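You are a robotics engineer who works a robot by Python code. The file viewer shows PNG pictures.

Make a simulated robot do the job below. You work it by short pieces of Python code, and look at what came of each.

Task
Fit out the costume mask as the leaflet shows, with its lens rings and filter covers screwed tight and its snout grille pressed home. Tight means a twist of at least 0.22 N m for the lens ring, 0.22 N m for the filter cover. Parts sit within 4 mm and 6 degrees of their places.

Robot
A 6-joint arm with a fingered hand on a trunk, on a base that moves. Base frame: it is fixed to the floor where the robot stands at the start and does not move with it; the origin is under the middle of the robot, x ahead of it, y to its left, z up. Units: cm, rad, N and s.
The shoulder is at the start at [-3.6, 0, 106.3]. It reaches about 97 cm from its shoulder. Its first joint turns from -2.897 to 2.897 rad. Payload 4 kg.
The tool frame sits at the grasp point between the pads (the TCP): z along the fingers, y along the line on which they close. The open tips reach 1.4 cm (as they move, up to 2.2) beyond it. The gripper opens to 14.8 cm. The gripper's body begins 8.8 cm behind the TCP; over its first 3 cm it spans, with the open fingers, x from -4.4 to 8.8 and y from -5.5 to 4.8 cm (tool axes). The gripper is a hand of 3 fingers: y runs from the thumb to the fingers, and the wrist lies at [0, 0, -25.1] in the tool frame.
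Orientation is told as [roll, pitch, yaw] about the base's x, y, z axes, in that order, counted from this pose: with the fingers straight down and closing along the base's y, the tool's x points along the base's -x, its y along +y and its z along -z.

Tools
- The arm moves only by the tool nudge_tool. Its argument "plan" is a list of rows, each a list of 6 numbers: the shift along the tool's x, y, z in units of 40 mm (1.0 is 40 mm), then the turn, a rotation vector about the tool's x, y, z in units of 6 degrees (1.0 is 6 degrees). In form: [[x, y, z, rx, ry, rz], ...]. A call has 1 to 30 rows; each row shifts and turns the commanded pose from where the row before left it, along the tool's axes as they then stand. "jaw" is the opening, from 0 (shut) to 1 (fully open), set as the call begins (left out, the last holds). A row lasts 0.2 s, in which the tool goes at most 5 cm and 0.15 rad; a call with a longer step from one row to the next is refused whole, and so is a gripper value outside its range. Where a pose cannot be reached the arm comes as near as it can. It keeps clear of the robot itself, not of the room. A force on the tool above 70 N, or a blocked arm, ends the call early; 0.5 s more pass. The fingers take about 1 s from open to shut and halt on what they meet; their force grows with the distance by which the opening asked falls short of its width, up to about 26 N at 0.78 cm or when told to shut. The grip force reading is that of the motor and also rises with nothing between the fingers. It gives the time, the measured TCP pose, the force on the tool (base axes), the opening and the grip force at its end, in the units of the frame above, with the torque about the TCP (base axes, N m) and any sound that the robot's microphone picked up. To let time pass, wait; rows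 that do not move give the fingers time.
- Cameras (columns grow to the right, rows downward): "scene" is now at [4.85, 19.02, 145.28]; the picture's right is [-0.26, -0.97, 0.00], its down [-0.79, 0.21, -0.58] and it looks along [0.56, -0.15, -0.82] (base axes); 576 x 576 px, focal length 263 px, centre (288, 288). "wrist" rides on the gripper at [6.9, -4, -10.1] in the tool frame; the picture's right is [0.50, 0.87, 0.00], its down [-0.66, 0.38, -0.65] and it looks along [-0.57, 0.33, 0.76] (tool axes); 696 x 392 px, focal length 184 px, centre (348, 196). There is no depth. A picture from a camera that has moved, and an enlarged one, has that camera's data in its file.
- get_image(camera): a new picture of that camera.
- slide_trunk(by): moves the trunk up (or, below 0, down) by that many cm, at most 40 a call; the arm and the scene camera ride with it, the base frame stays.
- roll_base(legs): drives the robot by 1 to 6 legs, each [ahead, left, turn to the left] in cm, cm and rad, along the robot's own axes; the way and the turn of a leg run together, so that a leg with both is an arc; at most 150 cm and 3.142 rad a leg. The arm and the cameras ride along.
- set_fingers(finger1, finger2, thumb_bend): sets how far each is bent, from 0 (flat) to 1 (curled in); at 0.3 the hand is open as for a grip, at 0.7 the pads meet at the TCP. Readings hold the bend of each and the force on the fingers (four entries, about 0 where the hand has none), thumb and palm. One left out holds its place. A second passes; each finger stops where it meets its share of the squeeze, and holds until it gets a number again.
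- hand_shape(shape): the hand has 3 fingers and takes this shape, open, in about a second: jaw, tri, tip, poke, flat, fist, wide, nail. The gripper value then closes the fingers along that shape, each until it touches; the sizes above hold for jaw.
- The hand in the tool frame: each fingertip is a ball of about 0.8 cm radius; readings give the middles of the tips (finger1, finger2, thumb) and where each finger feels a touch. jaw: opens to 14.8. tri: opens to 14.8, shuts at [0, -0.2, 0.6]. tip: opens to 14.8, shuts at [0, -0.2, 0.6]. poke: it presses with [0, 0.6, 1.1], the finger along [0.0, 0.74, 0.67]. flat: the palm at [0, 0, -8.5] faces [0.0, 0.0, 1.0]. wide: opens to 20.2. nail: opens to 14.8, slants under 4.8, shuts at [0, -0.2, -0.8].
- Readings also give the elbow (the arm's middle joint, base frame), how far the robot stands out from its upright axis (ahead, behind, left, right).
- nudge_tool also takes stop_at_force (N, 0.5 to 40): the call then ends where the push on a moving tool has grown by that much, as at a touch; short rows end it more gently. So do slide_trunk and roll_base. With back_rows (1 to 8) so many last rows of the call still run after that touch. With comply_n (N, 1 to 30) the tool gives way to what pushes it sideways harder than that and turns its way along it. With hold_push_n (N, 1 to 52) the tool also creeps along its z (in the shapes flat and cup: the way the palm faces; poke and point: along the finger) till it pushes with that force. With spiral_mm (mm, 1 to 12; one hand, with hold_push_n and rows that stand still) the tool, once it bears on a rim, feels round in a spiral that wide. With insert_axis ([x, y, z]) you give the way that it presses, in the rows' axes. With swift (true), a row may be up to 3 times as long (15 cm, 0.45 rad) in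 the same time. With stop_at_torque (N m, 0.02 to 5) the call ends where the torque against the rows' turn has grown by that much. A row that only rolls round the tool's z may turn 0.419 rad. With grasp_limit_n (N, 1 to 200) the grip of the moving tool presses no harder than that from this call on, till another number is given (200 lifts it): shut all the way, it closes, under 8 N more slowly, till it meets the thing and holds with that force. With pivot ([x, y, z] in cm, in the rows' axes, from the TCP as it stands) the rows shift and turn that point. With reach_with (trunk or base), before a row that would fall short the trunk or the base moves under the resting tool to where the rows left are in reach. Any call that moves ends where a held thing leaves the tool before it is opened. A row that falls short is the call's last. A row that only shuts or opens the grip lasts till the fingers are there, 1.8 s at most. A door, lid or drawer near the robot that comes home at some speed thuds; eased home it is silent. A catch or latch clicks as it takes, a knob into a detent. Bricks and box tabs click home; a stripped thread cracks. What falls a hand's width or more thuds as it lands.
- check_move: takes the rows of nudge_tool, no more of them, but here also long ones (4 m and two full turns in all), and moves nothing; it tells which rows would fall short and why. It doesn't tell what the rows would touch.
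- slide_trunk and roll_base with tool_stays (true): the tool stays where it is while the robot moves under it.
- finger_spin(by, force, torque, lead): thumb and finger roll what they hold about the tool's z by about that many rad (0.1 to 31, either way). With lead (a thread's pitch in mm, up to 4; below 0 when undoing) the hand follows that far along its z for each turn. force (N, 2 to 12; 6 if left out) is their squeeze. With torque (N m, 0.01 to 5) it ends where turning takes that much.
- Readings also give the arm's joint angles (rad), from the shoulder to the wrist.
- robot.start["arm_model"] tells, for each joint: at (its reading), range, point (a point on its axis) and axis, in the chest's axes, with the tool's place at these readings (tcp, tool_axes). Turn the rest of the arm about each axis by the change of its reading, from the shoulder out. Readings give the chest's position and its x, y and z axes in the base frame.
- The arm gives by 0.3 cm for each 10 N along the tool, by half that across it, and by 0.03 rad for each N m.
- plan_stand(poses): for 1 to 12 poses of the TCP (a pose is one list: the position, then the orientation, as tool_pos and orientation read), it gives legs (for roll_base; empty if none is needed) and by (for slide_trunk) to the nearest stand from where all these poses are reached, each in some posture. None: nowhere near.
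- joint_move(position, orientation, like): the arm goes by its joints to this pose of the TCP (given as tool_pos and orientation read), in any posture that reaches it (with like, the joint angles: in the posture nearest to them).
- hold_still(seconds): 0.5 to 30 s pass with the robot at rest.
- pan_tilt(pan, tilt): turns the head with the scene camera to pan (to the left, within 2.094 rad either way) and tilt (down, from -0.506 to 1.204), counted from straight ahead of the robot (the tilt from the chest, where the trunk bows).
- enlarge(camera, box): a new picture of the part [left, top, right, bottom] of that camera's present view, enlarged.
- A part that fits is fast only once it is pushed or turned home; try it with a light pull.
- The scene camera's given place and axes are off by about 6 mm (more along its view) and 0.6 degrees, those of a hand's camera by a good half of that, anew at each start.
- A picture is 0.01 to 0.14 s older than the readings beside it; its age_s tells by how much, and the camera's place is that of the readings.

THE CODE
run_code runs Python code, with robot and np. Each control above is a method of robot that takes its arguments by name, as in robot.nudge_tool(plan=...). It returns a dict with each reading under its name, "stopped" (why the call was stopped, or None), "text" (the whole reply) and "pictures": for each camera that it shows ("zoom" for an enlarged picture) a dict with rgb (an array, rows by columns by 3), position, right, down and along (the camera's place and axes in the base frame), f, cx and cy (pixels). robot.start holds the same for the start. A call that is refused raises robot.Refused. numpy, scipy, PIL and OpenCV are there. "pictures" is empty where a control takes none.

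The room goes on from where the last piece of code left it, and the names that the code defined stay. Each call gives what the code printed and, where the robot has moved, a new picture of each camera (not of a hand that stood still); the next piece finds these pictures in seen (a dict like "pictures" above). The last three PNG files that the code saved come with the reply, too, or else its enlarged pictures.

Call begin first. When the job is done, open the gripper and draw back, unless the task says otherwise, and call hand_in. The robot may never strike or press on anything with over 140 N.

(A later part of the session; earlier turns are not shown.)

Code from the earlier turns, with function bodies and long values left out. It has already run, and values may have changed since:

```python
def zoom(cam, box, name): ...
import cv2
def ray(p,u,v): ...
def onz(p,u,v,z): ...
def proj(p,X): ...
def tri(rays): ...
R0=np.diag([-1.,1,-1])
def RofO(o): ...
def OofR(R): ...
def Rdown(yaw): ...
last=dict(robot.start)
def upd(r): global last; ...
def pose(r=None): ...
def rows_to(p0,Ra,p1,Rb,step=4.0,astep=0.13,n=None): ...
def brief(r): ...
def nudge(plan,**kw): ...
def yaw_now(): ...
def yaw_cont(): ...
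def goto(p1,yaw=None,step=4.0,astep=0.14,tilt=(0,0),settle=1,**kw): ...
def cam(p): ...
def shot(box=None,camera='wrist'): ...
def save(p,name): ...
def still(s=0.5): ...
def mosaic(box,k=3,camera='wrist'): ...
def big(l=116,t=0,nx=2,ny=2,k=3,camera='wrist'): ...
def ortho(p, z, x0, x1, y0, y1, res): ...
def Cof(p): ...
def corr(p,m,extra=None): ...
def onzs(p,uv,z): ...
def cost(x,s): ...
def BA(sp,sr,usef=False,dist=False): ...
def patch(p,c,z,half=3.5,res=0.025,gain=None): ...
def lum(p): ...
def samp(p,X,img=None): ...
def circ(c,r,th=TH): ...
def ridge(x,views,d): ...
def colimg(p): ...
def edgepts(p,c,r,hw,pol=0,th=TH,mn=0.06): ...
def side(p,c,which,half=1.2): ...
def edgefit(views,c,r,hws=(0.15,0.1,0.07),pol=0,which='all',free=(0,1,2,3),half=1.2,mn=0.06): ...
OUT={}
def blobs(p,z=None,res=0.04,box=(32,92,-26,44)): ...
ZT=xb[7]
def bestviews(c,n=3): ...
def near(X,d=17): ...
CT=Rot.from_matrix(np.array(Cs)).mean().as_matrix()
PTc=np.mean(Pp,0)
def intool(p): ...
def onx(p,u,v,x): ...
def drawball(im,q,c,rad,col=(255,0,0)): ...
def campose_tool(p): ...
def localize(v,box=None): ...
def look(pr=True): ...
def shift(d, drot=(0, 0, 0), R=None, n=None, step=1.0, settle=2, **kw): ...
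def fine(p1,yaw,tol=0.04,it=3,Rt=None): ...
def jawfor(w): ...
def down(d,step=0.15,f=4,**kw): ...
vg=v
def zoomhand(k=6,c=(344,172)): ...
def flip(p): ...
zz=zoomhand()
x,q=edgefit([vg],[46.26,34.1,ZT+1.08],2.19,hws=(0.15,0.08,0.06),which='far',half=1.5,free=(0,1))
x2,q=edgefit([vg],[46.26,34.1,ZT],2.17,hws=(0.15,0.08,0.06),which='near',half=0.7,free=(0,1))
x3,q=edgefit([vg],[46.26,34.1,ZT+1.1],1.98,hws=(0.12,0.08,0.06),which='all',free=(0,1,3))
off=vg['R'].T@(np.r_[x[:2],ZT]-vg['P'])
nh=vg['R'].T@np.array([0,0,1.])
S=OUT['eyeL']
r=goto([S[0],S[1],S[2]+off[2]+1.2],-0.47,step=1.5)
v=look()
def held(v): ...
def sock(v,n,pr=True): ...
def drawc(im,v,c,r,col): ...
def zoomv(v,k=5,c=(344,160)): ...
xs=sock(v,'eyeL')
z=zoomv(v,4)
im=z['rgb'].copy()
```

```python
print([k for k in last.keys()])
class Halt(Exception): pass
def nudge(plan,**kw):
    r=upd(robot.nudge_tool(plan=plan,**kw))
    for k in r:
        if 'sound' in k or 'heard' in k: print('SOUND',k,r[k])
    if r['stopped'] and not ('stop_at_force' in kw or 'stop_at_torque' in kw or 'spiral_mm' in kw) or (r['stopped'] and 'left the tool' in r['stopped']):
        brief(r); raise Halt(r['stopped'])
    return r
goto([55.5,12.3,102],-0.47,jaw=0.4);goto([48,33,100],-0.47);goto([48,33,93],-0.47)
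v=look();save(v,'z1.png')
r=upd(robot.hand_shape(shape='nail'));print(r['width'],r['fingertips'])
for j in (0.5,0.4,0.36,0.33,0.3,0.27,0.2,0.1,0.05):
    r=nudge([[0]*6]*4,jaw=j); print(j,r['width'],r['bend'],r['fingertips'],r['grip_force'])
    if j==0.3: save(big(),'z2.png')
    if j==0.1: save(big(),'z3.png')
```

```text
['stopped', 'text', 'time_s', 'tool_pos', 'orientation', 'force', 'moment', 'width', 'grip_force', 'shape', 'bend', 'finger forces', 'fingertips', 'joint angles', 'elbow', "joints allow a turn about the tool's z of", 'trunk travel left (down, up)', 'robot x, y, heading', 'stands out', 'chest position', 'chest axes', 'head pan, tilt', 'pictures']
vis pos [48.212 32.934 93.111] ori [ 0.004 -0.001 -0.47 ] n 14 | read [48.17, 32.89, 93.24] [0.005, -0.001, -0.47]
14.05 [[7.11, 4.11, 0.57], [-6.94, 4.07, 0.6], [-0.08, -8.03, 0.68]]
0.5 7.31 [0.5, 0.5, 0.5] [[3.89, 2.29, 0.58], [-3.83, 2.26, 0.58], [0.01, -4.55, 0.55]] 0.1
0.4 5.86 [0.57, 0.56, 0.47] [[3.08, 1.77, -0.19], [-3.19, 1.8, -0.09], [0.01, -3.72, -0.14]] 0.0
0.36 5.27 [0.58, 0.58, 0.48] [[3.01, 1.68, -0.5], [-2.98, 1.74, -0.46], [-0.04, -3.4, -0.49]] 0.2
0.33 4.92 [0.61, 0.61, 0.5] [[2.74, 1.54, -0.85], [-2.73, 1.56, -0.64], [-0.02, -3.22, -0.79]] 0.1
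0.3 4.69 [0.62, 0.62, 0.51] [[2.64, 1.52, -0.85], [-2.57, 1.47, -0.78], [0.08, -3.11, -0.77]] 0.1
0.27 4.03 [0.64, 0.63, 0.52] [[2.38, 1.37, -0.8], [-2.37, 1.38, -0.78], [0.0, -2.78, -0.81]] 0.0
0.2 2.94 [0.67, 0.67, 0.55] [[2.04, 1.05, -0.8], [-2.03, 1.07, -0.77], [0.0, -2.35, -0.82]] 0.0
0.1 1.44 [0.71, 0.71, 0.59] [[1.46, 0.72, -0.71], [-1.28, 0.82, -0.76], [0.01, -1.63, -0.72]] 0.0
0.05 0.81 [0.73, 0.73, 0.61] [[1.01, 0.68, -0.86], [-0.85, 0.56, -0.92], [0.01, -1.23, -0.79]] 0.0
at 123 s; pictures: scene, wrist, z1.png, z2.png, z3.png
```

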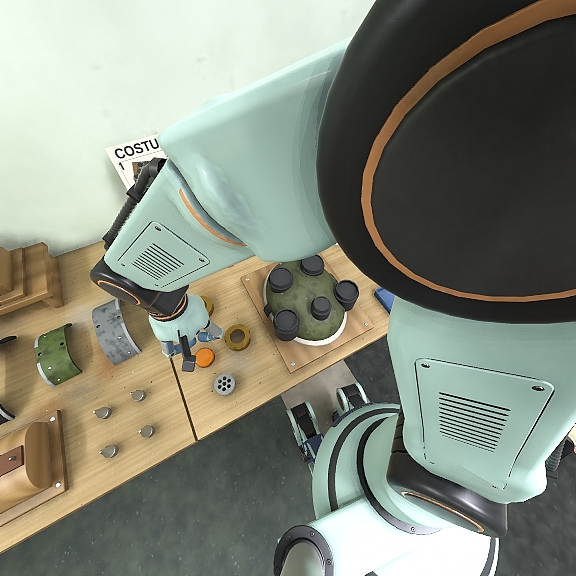

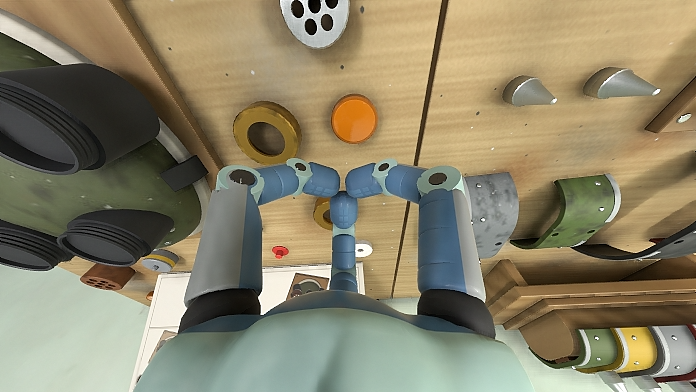

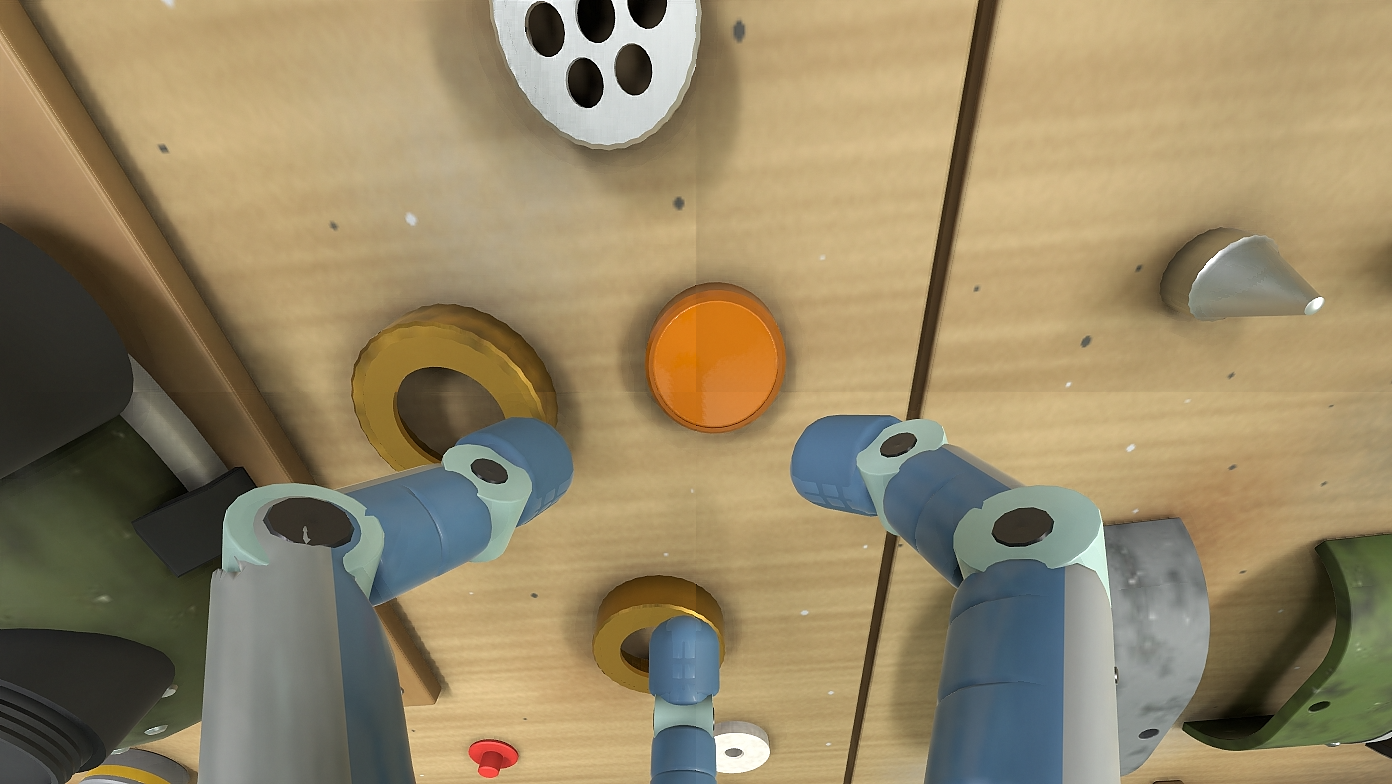

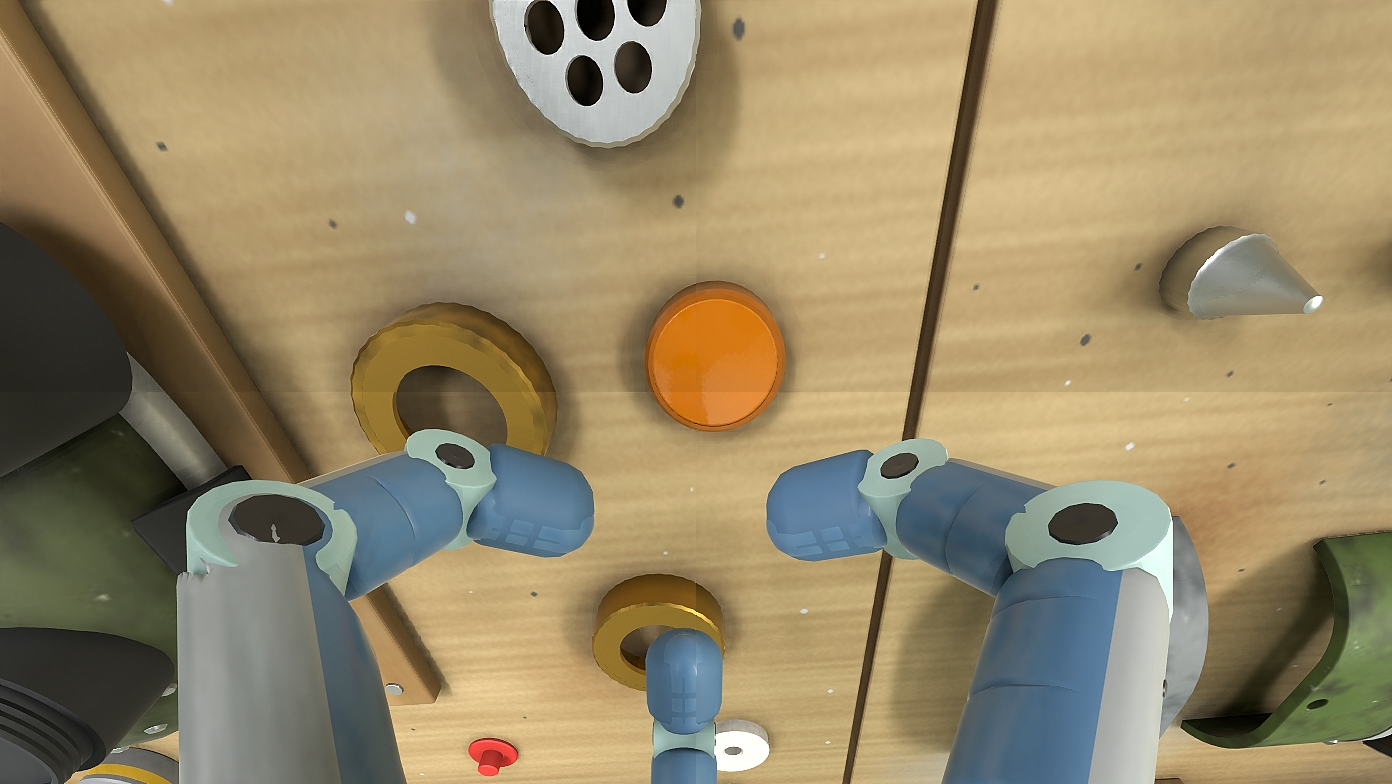

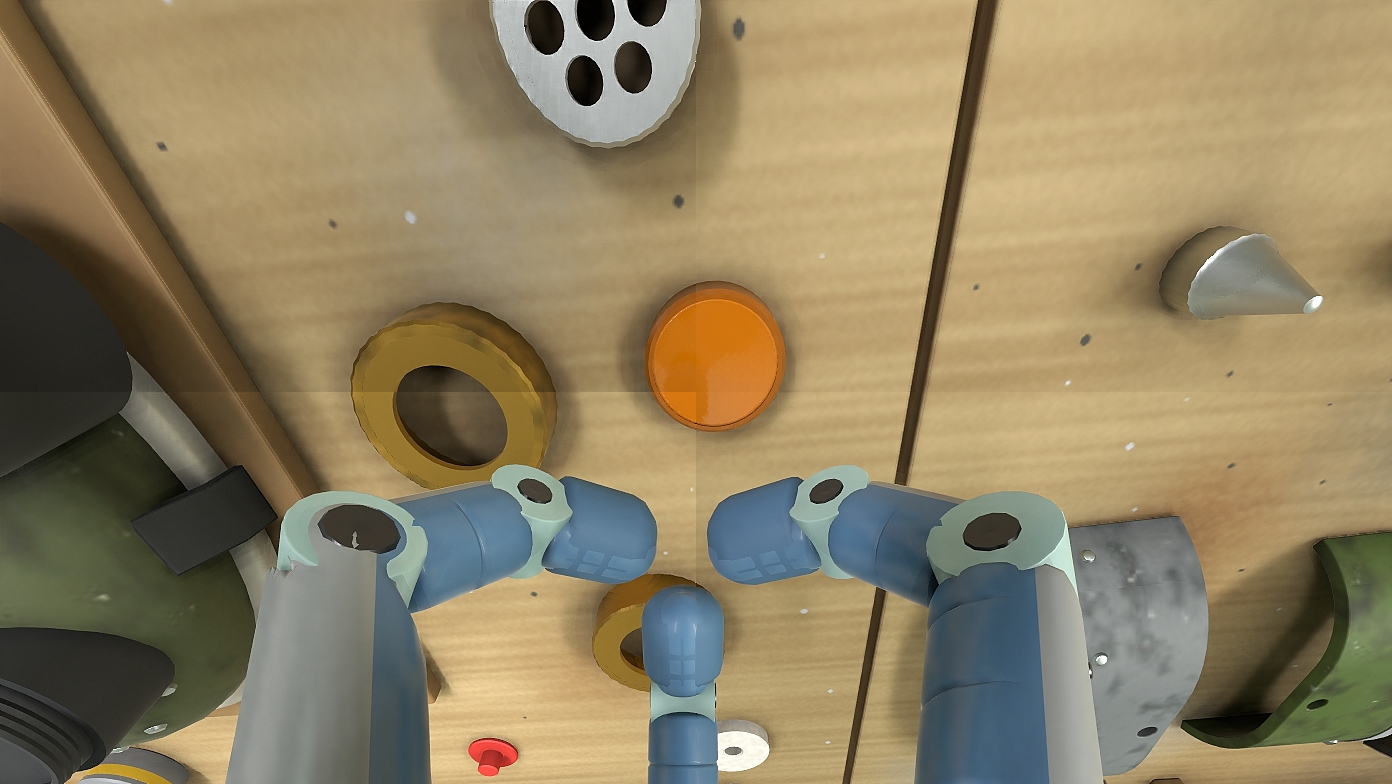

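```python
def findlens(v,c0,z0):
    x,q=edgefit([v],[c0[0],c0[1],z0+1.1],2.0,hws=(0.1,0.08,0.06),which='all',free=(0,1))
    x2,q2=edgefit([v],[x[0],x[1],z0],2.17,hws=(0.15,0.08,0.06),which='near',half=0.8,free=(0,1))
    print('lens top',x,q,'base',x2,q2);return x
v=look();c0=onz(v,716,362,ZT+1.1);print(c0);x=findlens(v,c0,ZT);c=x[:2]
r=nudge([[0]*6]*4,jaw=0.335);print(r['width'],r['fingertips'])
goto([c[0],c[1],87.4],-0.47,step=1.5)
v=fine([c[0],c[1],86.9],-0.47,tol=0.06,it=2);x=findlens(v,c,ZT);print(x[:2]-v['P'][:2]);save(zoomhand(4),'z1.png')
```

```text
vis pos [48.233 32.941 93.143] ori [ 0.006 -0.002 -0.469] n 10 | read [48.21, 32.91, 93.24] [0.005, -0.001, -0.47]
[46.158 33.828 85.549]
lens top [46.288 33.741 85.549  2.   ] (96, 0.74) base [46.295 33.805 84.449  2.17 ] (60, 1.0)
4.96 [[2.84, 1.54, -0.67], [-2.98, 1.74, -0.69], [0.01, -3.38, -0.71]]
vis pos [46.238 33.736 87.353] ori [ 0.003  0.006 -0.469] n 10 | read [46.19, 33.8, 87.4] [0.003, 0.005, -0.469]
vis pos [46.285 33.765 86.959] ori [-0.004 -0.004 -0.469] n 10 | read [46.21, 33.7, 87.08] [-0.005, -0.004, -0.467]
vis pos [46.257 33.688 86.88 ] ori [-0.004 -0.004 -0.469] n 10 | read [46.31, 33.58, 86.95] [-0.005, -0.004, -0.469]
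lens top [46.278 33.787 85.549  2.   ] (103, 0.79) base [46.33  33.808 84.449  2.17 ] (60, 1.0)
[0.021 0.099]
at 127 s; pictures: scene, wrist, z1.png
```

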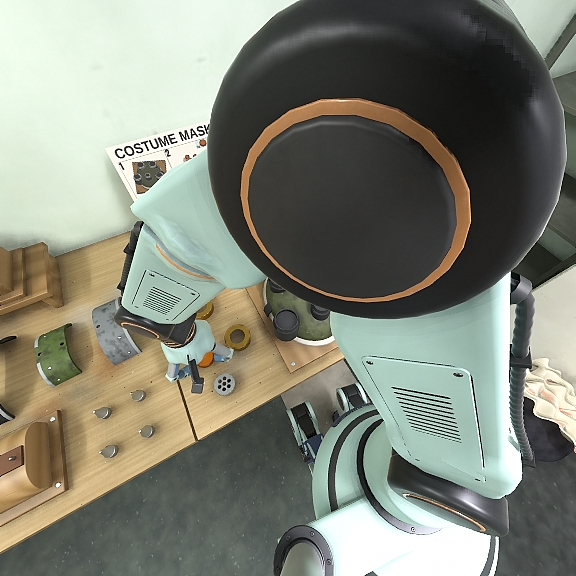

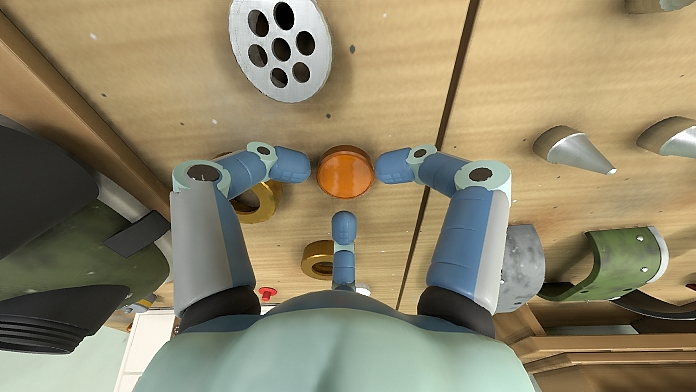

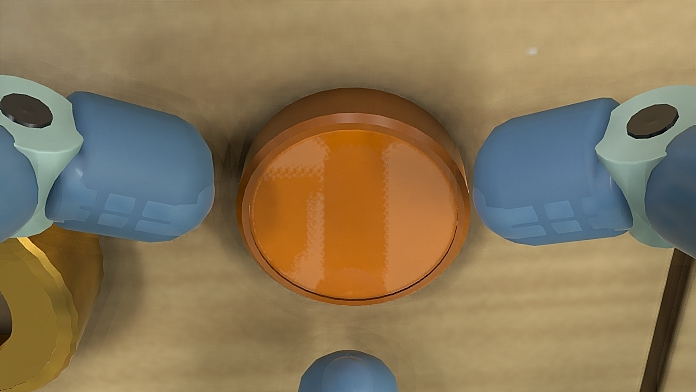

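```python
shift([0.02,0.08,-0.3])
r=down(1.8,0.08,3);brief(r);print(r.get('touch'),r['fingertips'])
v=look();x=findlens(v,c,ZT);print(x[:2]-v['P'][:2]);save(zoomhand(4),'z1.png')
```

```text
t 132.4 pos [46.34, 33.99, 85.03] ori [-0.005, -0.005, -0.469] F [-0.1, 0.5, 1.0] M [0.03, -0.04, -0.01] w 4.95 gf 0.0 ff [0.0, 1.0] 0.0 stop: stopped in row 21: the force on the tool changed by as much as was asked; the commanded pose now lies on the row's line, as far along as the tool got 
[None, [-2.44, 1.56, 0.08], None] [[2.84, 1.54, -0.67], [-2.73, 1.58, -0.67], [0.01, -3.38, -0.71]]
vis pos [46.263 33.858 85.131] ori [-0.004 -0.005 -0.469] n 7 | read [46.34, 33.99, 85.03] [-0.005, -0.005, -0.469]
lens top [46.28  33.805 85.549  2.   ] (103, 0.79) base [46.337 33.812 84.449  2.17 ] (60, 1.0)
[ 0.016 -0.053]
at 132 s; pictures: scene, wrist, z1.png
```

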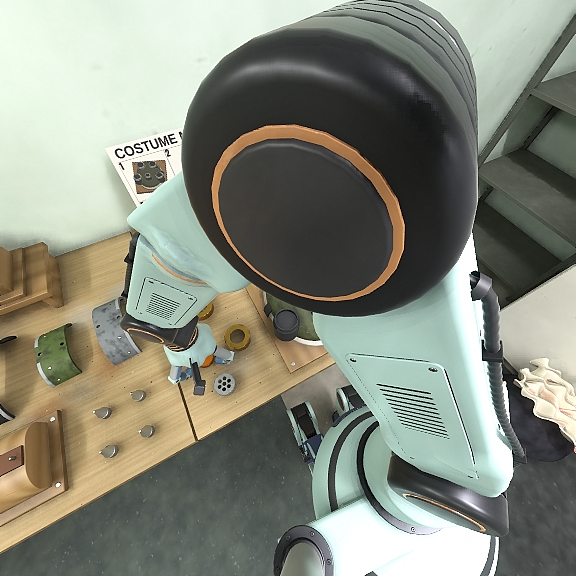

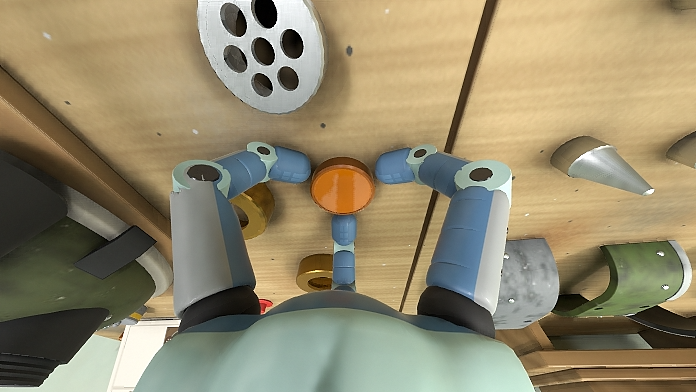

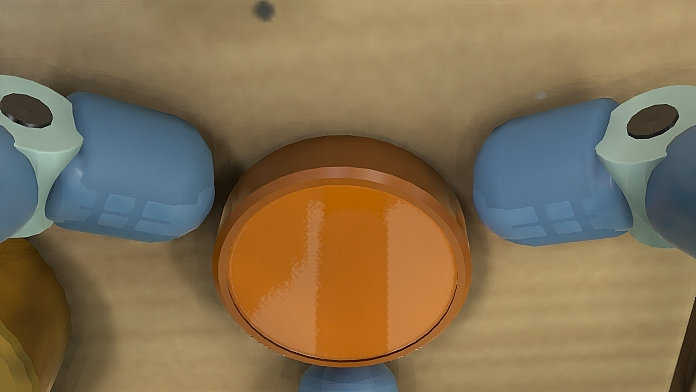

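```python
r=nudge([[0]*6]*5,jaw=0.0,grasp_limit_n=6,hold_push_n=3);brief(r);print(r.get('touch'),r['fingertips'])
vg=look();x=findlens(vg,c,ZT);a=zoomhand(5)
r=shift([0,0,1.0],step=0.3);brief(r);print(r.get('touch'));b=zoomhand(5)
r=still(4);brief(r);print(r.get('touch'));d=zoomhand(5)
save(np.vstack([a['rgb'],b['rgb'],d['rgb']]),'z1.png')
```

```text
t 134.7 pos [46.21, 33.77, 84.94] ori [-0.005, -0.004, -0.469] F [0.1, 0.8, 3.4] M [-0.01, 0.01, 0.03] w 4.06 gf 5.9 ff [4.4, 4.0] 4.9 stop: None 
[[1.95, 0.93, -0.93], [-1.7, 0.93, -0.81], [-0.12, -2.48, -0.74]] [[2.37, 1.18, -0.94], [-2.3, 1.31, -0.91], [-0.04, -3.04, -0.9]]
vis pos [46.25  33.825 84.905] ori [-0.003 -0.003 -0.469] n 6 | read [46.21, 33.77, 84.94] [-0.005, -0.004, -0.469]
lens top [46.184 33.737 85.549  2.   ] (105, 0.62) base [46.211 33.675 84.449  2.17 ] (60, 1.0)
t 136.0 pos [46.29, 33.93, 85.72] ori [-0.005, -0.004, -0.467] F [-0.6, 1.1, 0.3] M [-0.02, 0.01, -0.01] w 4.39 gf 6.1 ff [4.1, 3.2] 4.6 stop: None 
[[1.93, 0.9, -0.89], [-1.77, 0.89, -0.85], [-0.14, -2.45, -0.93]]
t 140.0 pos [46.29, 33.93, 85.72] ori [-0.005, -0.004, -0.469] F [0.4, -0.2, 0.4] M [0.02, 0.02, 0.02] w 4.36 gf 6.2 ff [3.6, 2.8] 5.4 stop: None 
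[[1.94, 0.9, -0.9], [-1.88, 0.8, -0.85], [-0.1, -2.38, -0.94]]
at 140 s; pictures: scene, wrist, z1.png
```

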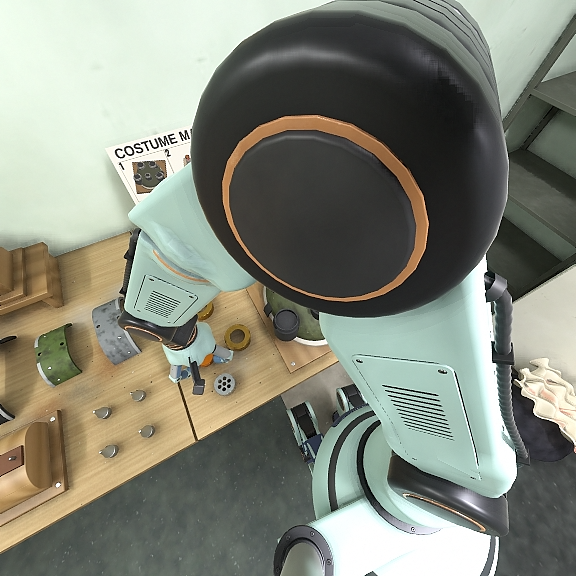

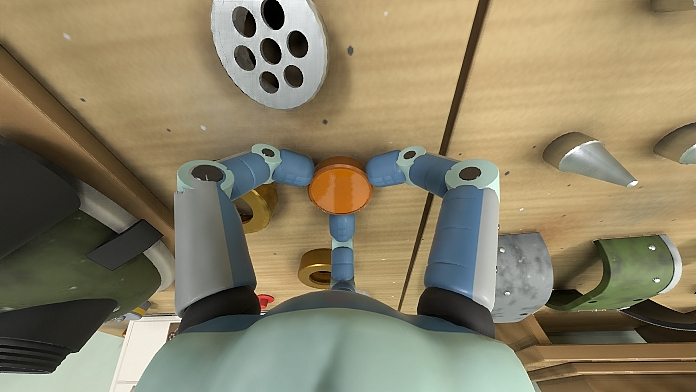

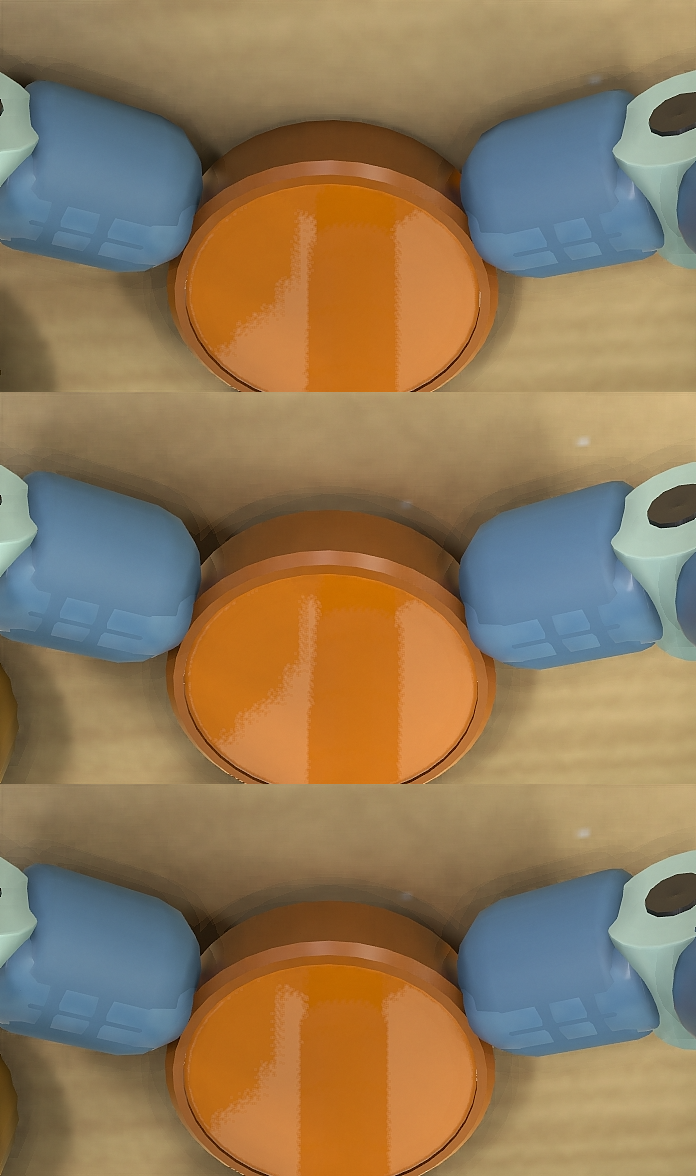

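```python
ims=[zoomhand(5,(344,180))['rgb']]
r=still(8);brief(r);print(r.get('touch'));ims.append(zoomhand(5,(344,180))['rgb'])
r=shift([0,0,1.0],step=1.0,settle=0);r=shift([0,0,-1.0],step=1.0);brief(r);print(r.get('touch'));ims.append(zoomhand(5,(344,180))['rgb'])
r=still(8);brief(r);print(r.get('touch'));ims.append(zoomhand(5,(344,180))['rgb'])
save(np.vstack([np.hstack(ims[:2]),np.hstack(ims[2:])]),'z1.png')
```

```text
t 148.0 pos [46.29, 33.93, 85.72] ori [-0.005, -0.004, -0.469] F [-0.1, 0.7, 0.2] M [0.04, 0.0, -0.02] w 4.34 gf 6.3 ff [3.5, 2.8] 4.7 stop: None 
[[1.8, 0.92, -0.92], [-1.91, 0.72, -0.84], [-0.09, -2.43, -0.83]]
t 149.4 pos [46.16, 33.74, 85.93] ori [-0.005, -0.004, -0.469] F [-0.4, -0.2, 0.4] M [-0.01, 0.04, -0.05] w 4.34 gf 5.6 ff [3.5, 2.8] 4.6 stop: None 
[[1.71, 0.88, -0.84], [-1.93, 0.79, -0.79], [-0.05, -2.42, -0.85]]
t 157.4 pos [46.17, 33.75, 85.94] ori [-0.005, -0.004, -0.469] F [0.4, 0.3, 0.0] M [0.03, -0.03, -0.02] w 4.34 gf 5.8 ff [3.5, 2.9] 4.6 stop: None 
[[1.79, 0.95, -0.94], [-1.9, 0.77, -0.81], [-0.13, -2.37, -0.85]]
at 157 s; pictures: scene, wrist, z1.png
```

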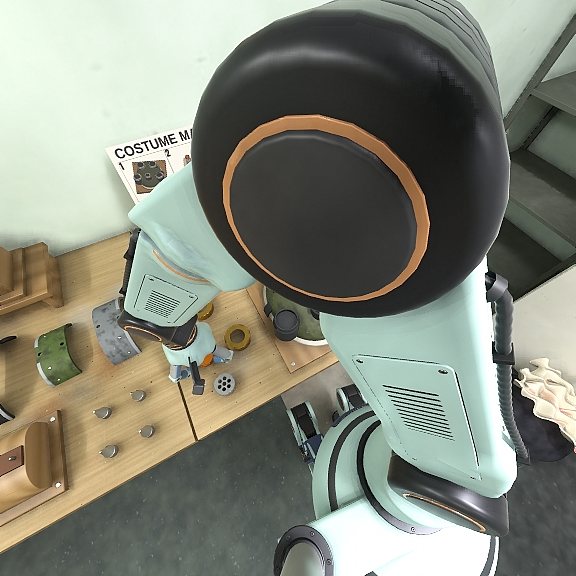

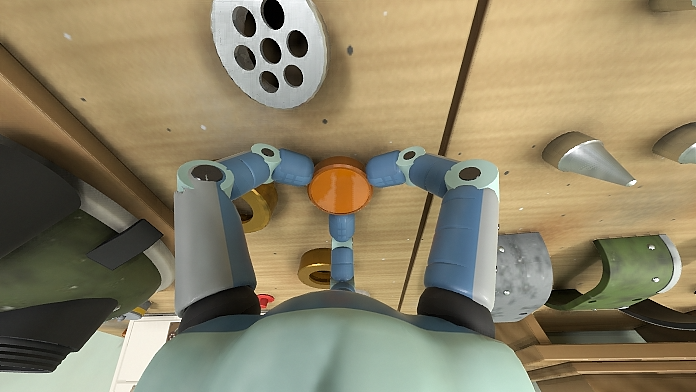

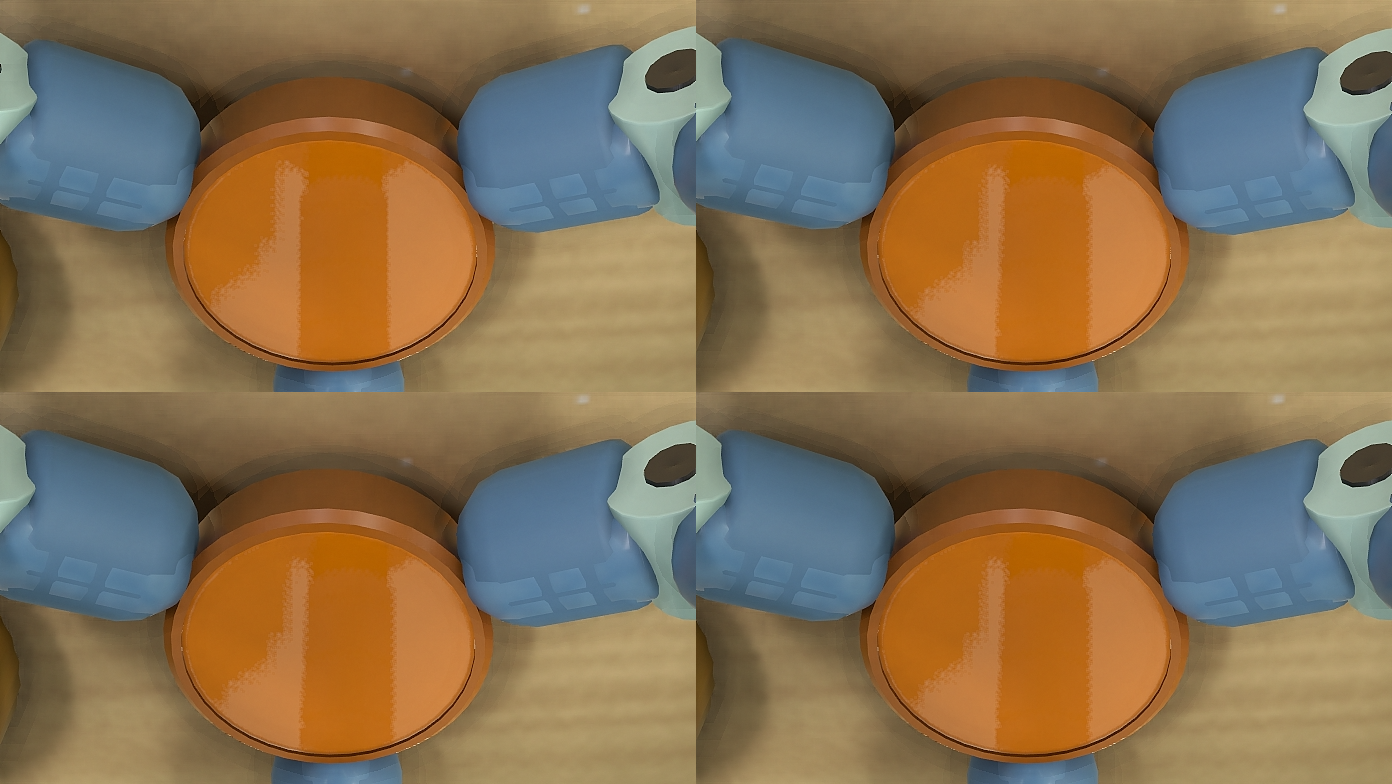

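```python
def glide(p1,yaw=None,vmax=2.0,amax=0.12,settle=2,**kw):
    # smooth start and stop; one or more calls
    p0,Ra=pose(); y0=yaw_cont()
    if yaw is None: yaw=y0
    p1=np.array(p1,float);o0=np.array(last['orientation'][:2])
    n=int(max(2,np.ceil(1.5*np.linalg.norm(p1-p0)/vmax),np.ceil(1.5*abs(yaw-y0)/amax)))
    if n>28:
        m=(p0+p1)/2;glide(m,(y0+yaw)/2,vmax,amax,0,**kw);return glide(p1,yaw,vmax,amax,settle,**kw)
    rows=[];pa=p0
    for i in range(1,n+1):
        s=i/n;s=s*s*(3-2*s)
        pb=p0+(p1-p0)*s; Rb=RofO([o0[0]*(1-s),o0[1]*(1-s),y0+(yaw-y0)*s])
        rows+=rows_to(pa,Ra,pb,Rb,n=1); pa,Ra=pb,Rb
    return nudge(rows+[[0]*6]*settle,**kw)
def handview(k=4,c=(344,175)):
    z=zoomhand(k,c);return flip(z)
def inhand(z,zb,top,base,x0=(0,0)):
    # z: flipped view; zb: bottom's tool z (vision frame); top=(h,r), base=r
    a,qa=edgefit([z],[x0[0],x0[1],-zb+top[0]],top[1],hws=(0.35,0.15,0.08,0.06),which='far',half=1.5,free=(0,1))
    b,qb=edgefit([z],[a[0],a[1],-zb],base,hws=(0.15,0.08,0.06),which='near',half=0.75,free=(0,1))
    im=z['rgb'].copy();drawc(im,z,a[:3],a[3],(0,0,255));drawc(im,z,b[:3],b[3],(0,255,0))
    print('in hand top',a,qa,'base',b,qb);return a,b,im
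zb=84.92-ZT
a,b,im=inhand(handview(),zb,(0.95,2.2),2.17,(0,-0.2));save(im,'z1.png')
p=pose()[0];S=OUT['eyeL']
glide([p[0],p[1],97.5],vmax=1.6);r=glide([S[0],S[1],97.5],-0.47);r=glide([S[0],S[1],S[2]+zb+1.5],-0.47,vmax=0.8);brief(r);print(r.get('touch'))
a,b,im=inhand(handview(),zb,(0.95,2.2),2.17,a[:2]);save(im,'z2.png')
```

```text
in hand top [-0.082 -0.328  0.479  2.2  ] (47, 0.68) base [ 0.029 -0.22  -0.471  2.17 ] (60, 1.0)
t 165.2 pos [55.36, 12.2, 96.31] ori [0.001, -0.001, -0.469] F [-0.1, 0.0, -1.2] M [-0.01, 0.01, 0.02] w 4.34 gf 6.6 ff [3.4, 2.9] 4.5 stop: None 
[[1.84, 0.92, -0.88], [-1.92, 0.78, -0.76], [-0.13, -2.35, -0.82]]
in hand top [-0.063 -0.337  0.479  2.2  ] (53, 0.7) base [ 0.04  -0.223 -0.471  2.17 ] (60, 1.0)
at 165 s; pictures: scene, wrist, z1.png, z2.png
```

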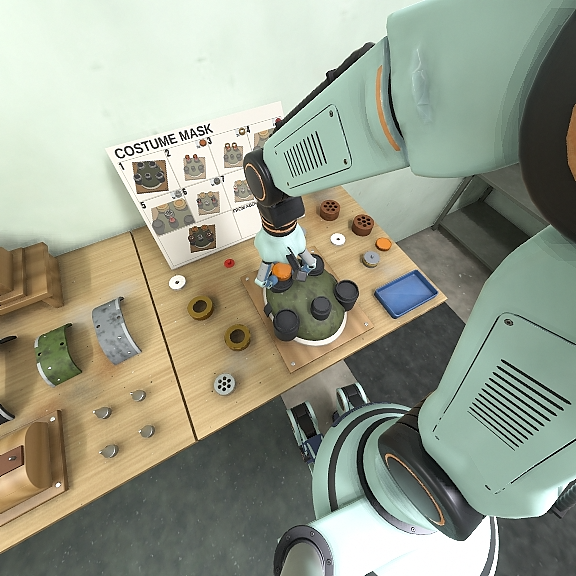

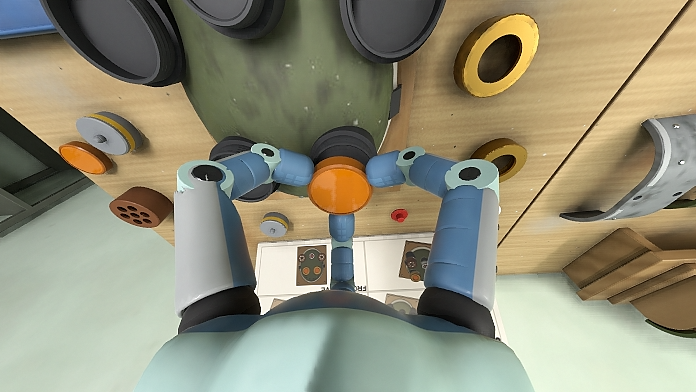

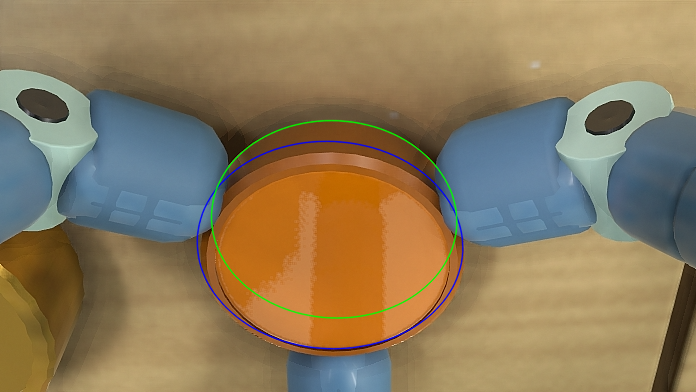

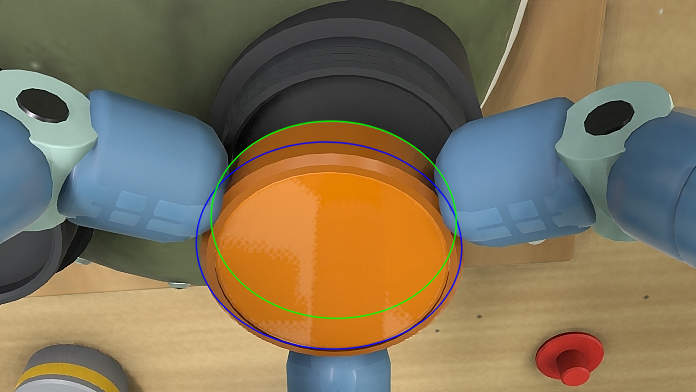

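```python
off=R0@np.array([b[0],b[1],-zb]);print(off)
def rimfit(z,n,half=0.7):
    S=OUT[n]
    x,q=edgefit([z],S[:3],S[3],hws=(0.12,0.08,0.05),free=(0,1),which='near',half=half,pol=-1,mn=0.02)
    return x,q
def status(n,rb,k=4,name='z1.png',c=(344,160),rim=True):
    v=look();z=zoomv(v,k,c);H=held(v);S=OUT[n]
    im=z['rgb'].copy()
    try:
        x,q=rimfit(z,n) if rim else (S,None)
    except Exception as e: x,q=S,None
    print('held-map',H-S[:3],'rim seen-map',x[:2]-S[:2],q)
    im=np.clip(im*1.3,0,255).astype(np.uint8)
    drawc(im,z,S[:3],S[3],(255,0,0));drawc(im,z,H,rb,(0,0,255));drawc(im,z,S[:3]-[0,0,1.2],S[3]+0.4,(255,255,0));save(im,name)
    return v,H,x
def servo(n,rb,dz,it=3,tol=0.04,lev=True,**kw):
    for i in range(it+1):
        v,H,x=status(n,rb,**kw)
        d=OUT[n][:3]+[0,0,dz]-H
        nw=v['R']@nh;dr=np.cross(nw,[0,0,1.]) if lev else np.zeros(3)
        if np.linalg.norm(dr)<0.008: dr=np.zeros(3)
        if i==it or (np.linalg.norm(d[:2])<tol and abs(d[2])<0.15): return v,H
        if i>0: d[:2]*=0.8
        shift(d,dr,R=v['R'],step=0.5)
nh=np.array([0,0,-1.])
v,H=servo('eyeL',2.17,0.4)
```

```text
[-0.04  -0.223  0.471]
vis pos [55.359 12.224 96.405] ori [ 0.001 -0.002 -0.468] n 10 | read [55.36, 12.2, 96.31] [0.001, -0.001, -0.469]
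held-map [-0.188 -0.207  1.686] rim seen-map [ 0.002 -0.007] (60, 1.0)
vis pos [55.449 12.428 95.065] ori [ 0.001 -0.002 -0.477] n 10 | read [55.48, 12.45, 95.0] [-0.001, -0.003, -0.477]
held-map [-0.1   -0.002  0.346] rim seen-map [-0.007 -0.002] (60, 1.0)
vis pos [55.537 12.4   95.069] ori [ 0.001 -0.002 -0.477] n 10 | read [55.54, 12.47, 95.07] [-0.001, -0.003, -0.477]
held-map [-0.012 -0.03   0.35 ] rim seen-map [-0.008  0.006] (60, 1.0)
at 167 s; pictures: scene, wrist, z1.png
```

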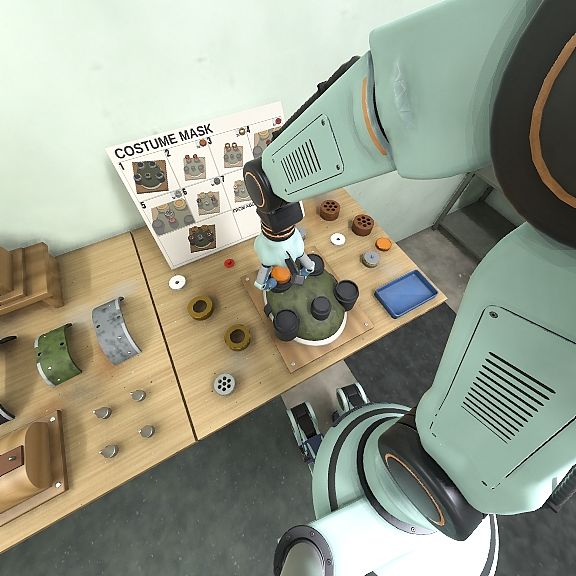

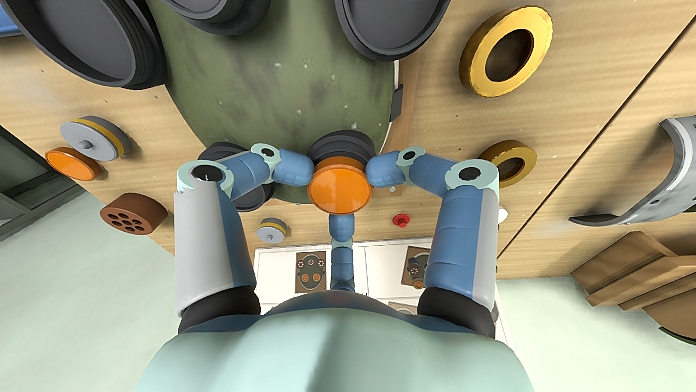

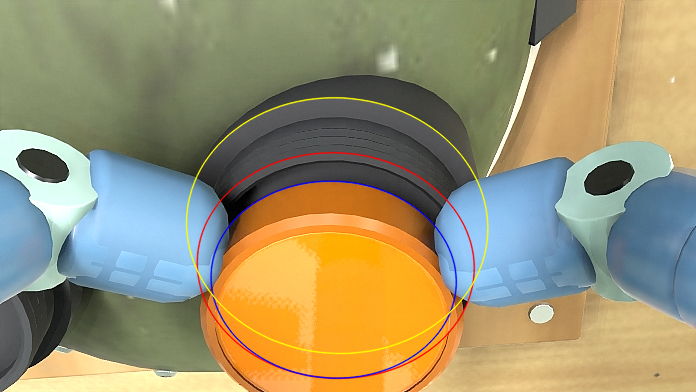

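```python
r=down(0.85,0.06,2.5);brief(r);print(r.get('touch'))
v,H,x=status('eyeL',2.17)
```

```text
t 169.3 pos [55.66, 12.32, 94.82] ori [0.001, -0.003, -0.477] F [0.8, 0.9, 0.2] M [0.01, 0.02, 0.0] w 4.35 gf 5.9 ff [3.5, 3.9] 4.5 stop: stopped in row 9: the force on the tool changed by as much as was asked; the commanded pose now lies on the row's line, as far along as the tool got 
[[1.82, 0.91, -0.9], [-1.89, 0.95, -0.72], [-0.07, -2.51, -0.77]]
vis pos [55.644 12.441 94.748] ori [ 0.001 -0.001 -0.477] n 10 | read [55.66, 12.32, 94.82] [0.001, -0.003, -0.477]
held-map [0.095 0.011 0.028] rim seen-map [ 0.005 -0.006] (60, 1.0)
at 169 s; pictures: scene, wrist, z1.png
```

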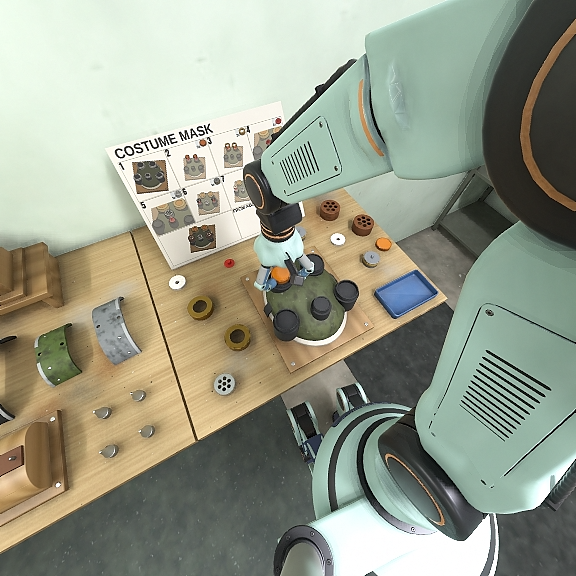

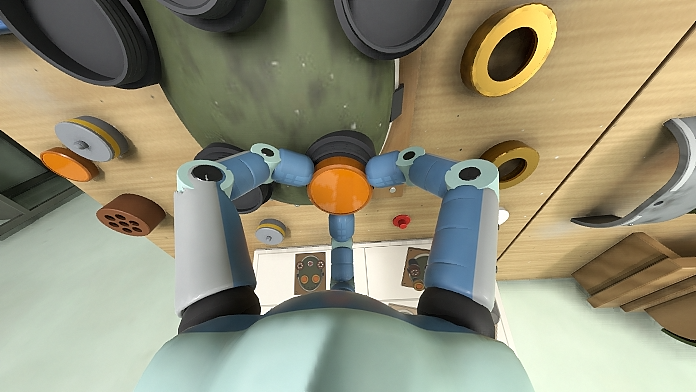

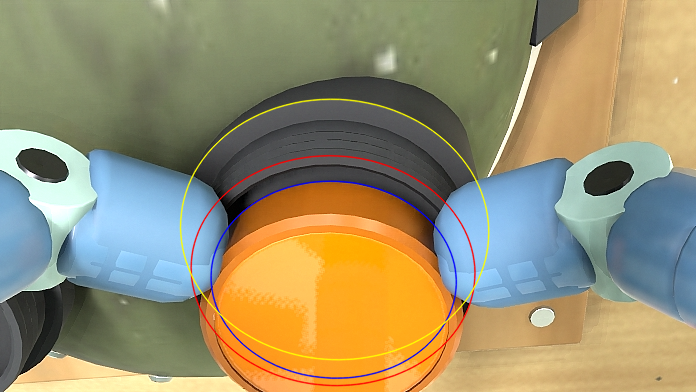

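```python
r=shift([-0.08,0,0],R=v['R']);brief(r)
v,H,x=status('eyeL',2.17)
r=down(0.4,0.05,3);brief(r);print(r.get('touch'))
v,H,x=status('eyeL',2.17)
```

```text
t 170.0 pos [55.51, 12.47, 94.68] ori [0.001, -0.003, -0.477] F [0.0, -0.4, -0.2] M [0.0, 0.0, -0.03] w 4.35 gf 6.3 ff [3.5, 3.5] 4.6 stop: None 
vis pos [55.542 12.471 94.754] ori [ 0.001 -0.002 -0.477] n 10 | read [55.51, 12.47, 94.68] [0.001, -0.003, -0.477]
held-map [-0.007  0.041  0.034] rim seen-map [-0.002 -0.009] (60, 1.0)
t 171.5 pos [55.54, 12.46, 94.65] ori [0.001, -0.003, -0.477] F [0.2, 0.0, 1.0] M [0.01, 0.0, -0.05] w 4.35 gf 5.7 ff [3.8, 4.6] 4.7 stop: stopped in row 5: the force on the tool changed by as much as was asked; the commanded pose now lies on the row's line, as far along as the tool got 
[[1.77, 0.9, -0.86], [-1.87, 0.94, -0.66], [-0.08, -2.5, -0.85]]
vis pos [55.57  12.462 94.727] ori [ 0.002 -0.002 -0.477] n 10 | read [55.54, 12.46, 94.65] [0.001, -0.003, -0.477]
held-map [0.021 0.032 0.007] rim seen-map [-0.003 -0.009] (60, 1.0)
at 172 s; pictures: scene, wrist, z1.png
```

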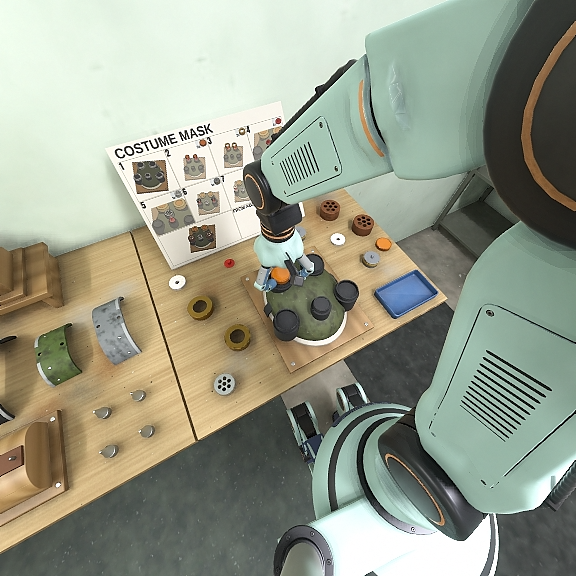

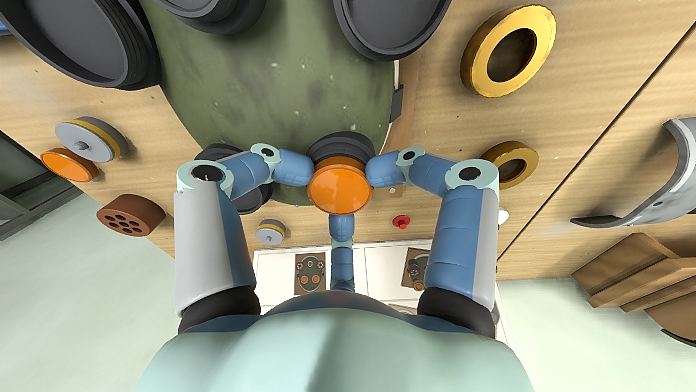

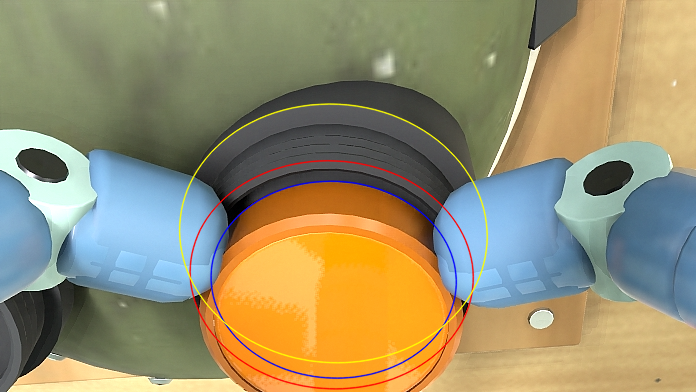

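```python
r=nudge([[0]*6]*3,grasp_limit_n=2);brief(r)
r=nudge([[0]*6]*5,jaw=0.335);brief(r)
save(zoomhand(4,(344,160)),'z1.png')
r=shift([0,0,2.5],step=0.6);brief(r)
v=look();z=zoomv(v,4,(344,150));S=OUT['eyeL']
x=findlens(z,S,S[2]-0.4);im=z['rgb'].copy();drawc(im,z,S[:3]+[0,0,0.7],2.0,(0,0,255));drawc(im,z,S[:3],2.5,(255,0,0));save(im,'z2.png');print(x[:2]-S[:2])
```

```text
t 172.2 pos [55.55, 12.46, 94.68] ori [-0.001, -0.003, -0.477] F [-0.1, 1.4, 2.0] M [-0.02, -0.01, -0.01] w 4.39 gf 2.6 ff [1.8, 2.6] 3.0 stop: None 
t 174.3 pos [55.53, 12.43, 94.71] ori [-0.001, -0.003, -0.477] F [-1.0, -1.3, 2.3] M [-0.06, 0.05, 0.0] w 4.93 gf 0.1 ff [0.0, 0.0] 2.7 stop: None 
t 175.8 pos [55.41, 12.4, 97.2] ori [0.001, -0.003, -0.477] F [-0.5, -0.1, 0.0] M [0.02, -0.01, 0.01] w 4.94 gf 0.0 ff [0.0, 0.0] 0.0 stop: None 
vis pos [55.508 12.43  97.217] ori [ 0.001 -0.001 -0.477] n 13 | read [55.41, 12.4, 97.2] [0.001, -0.003, -0.477]
lens top [55.495 12.247 94.948  2.   ] (111, 0.52) base [55.456 12.225 93.848  2.17 ] (56, 0.84)
[0.012 0.034]
at 176 s; pictures: scene, wrist, z1.png, z2.png
```

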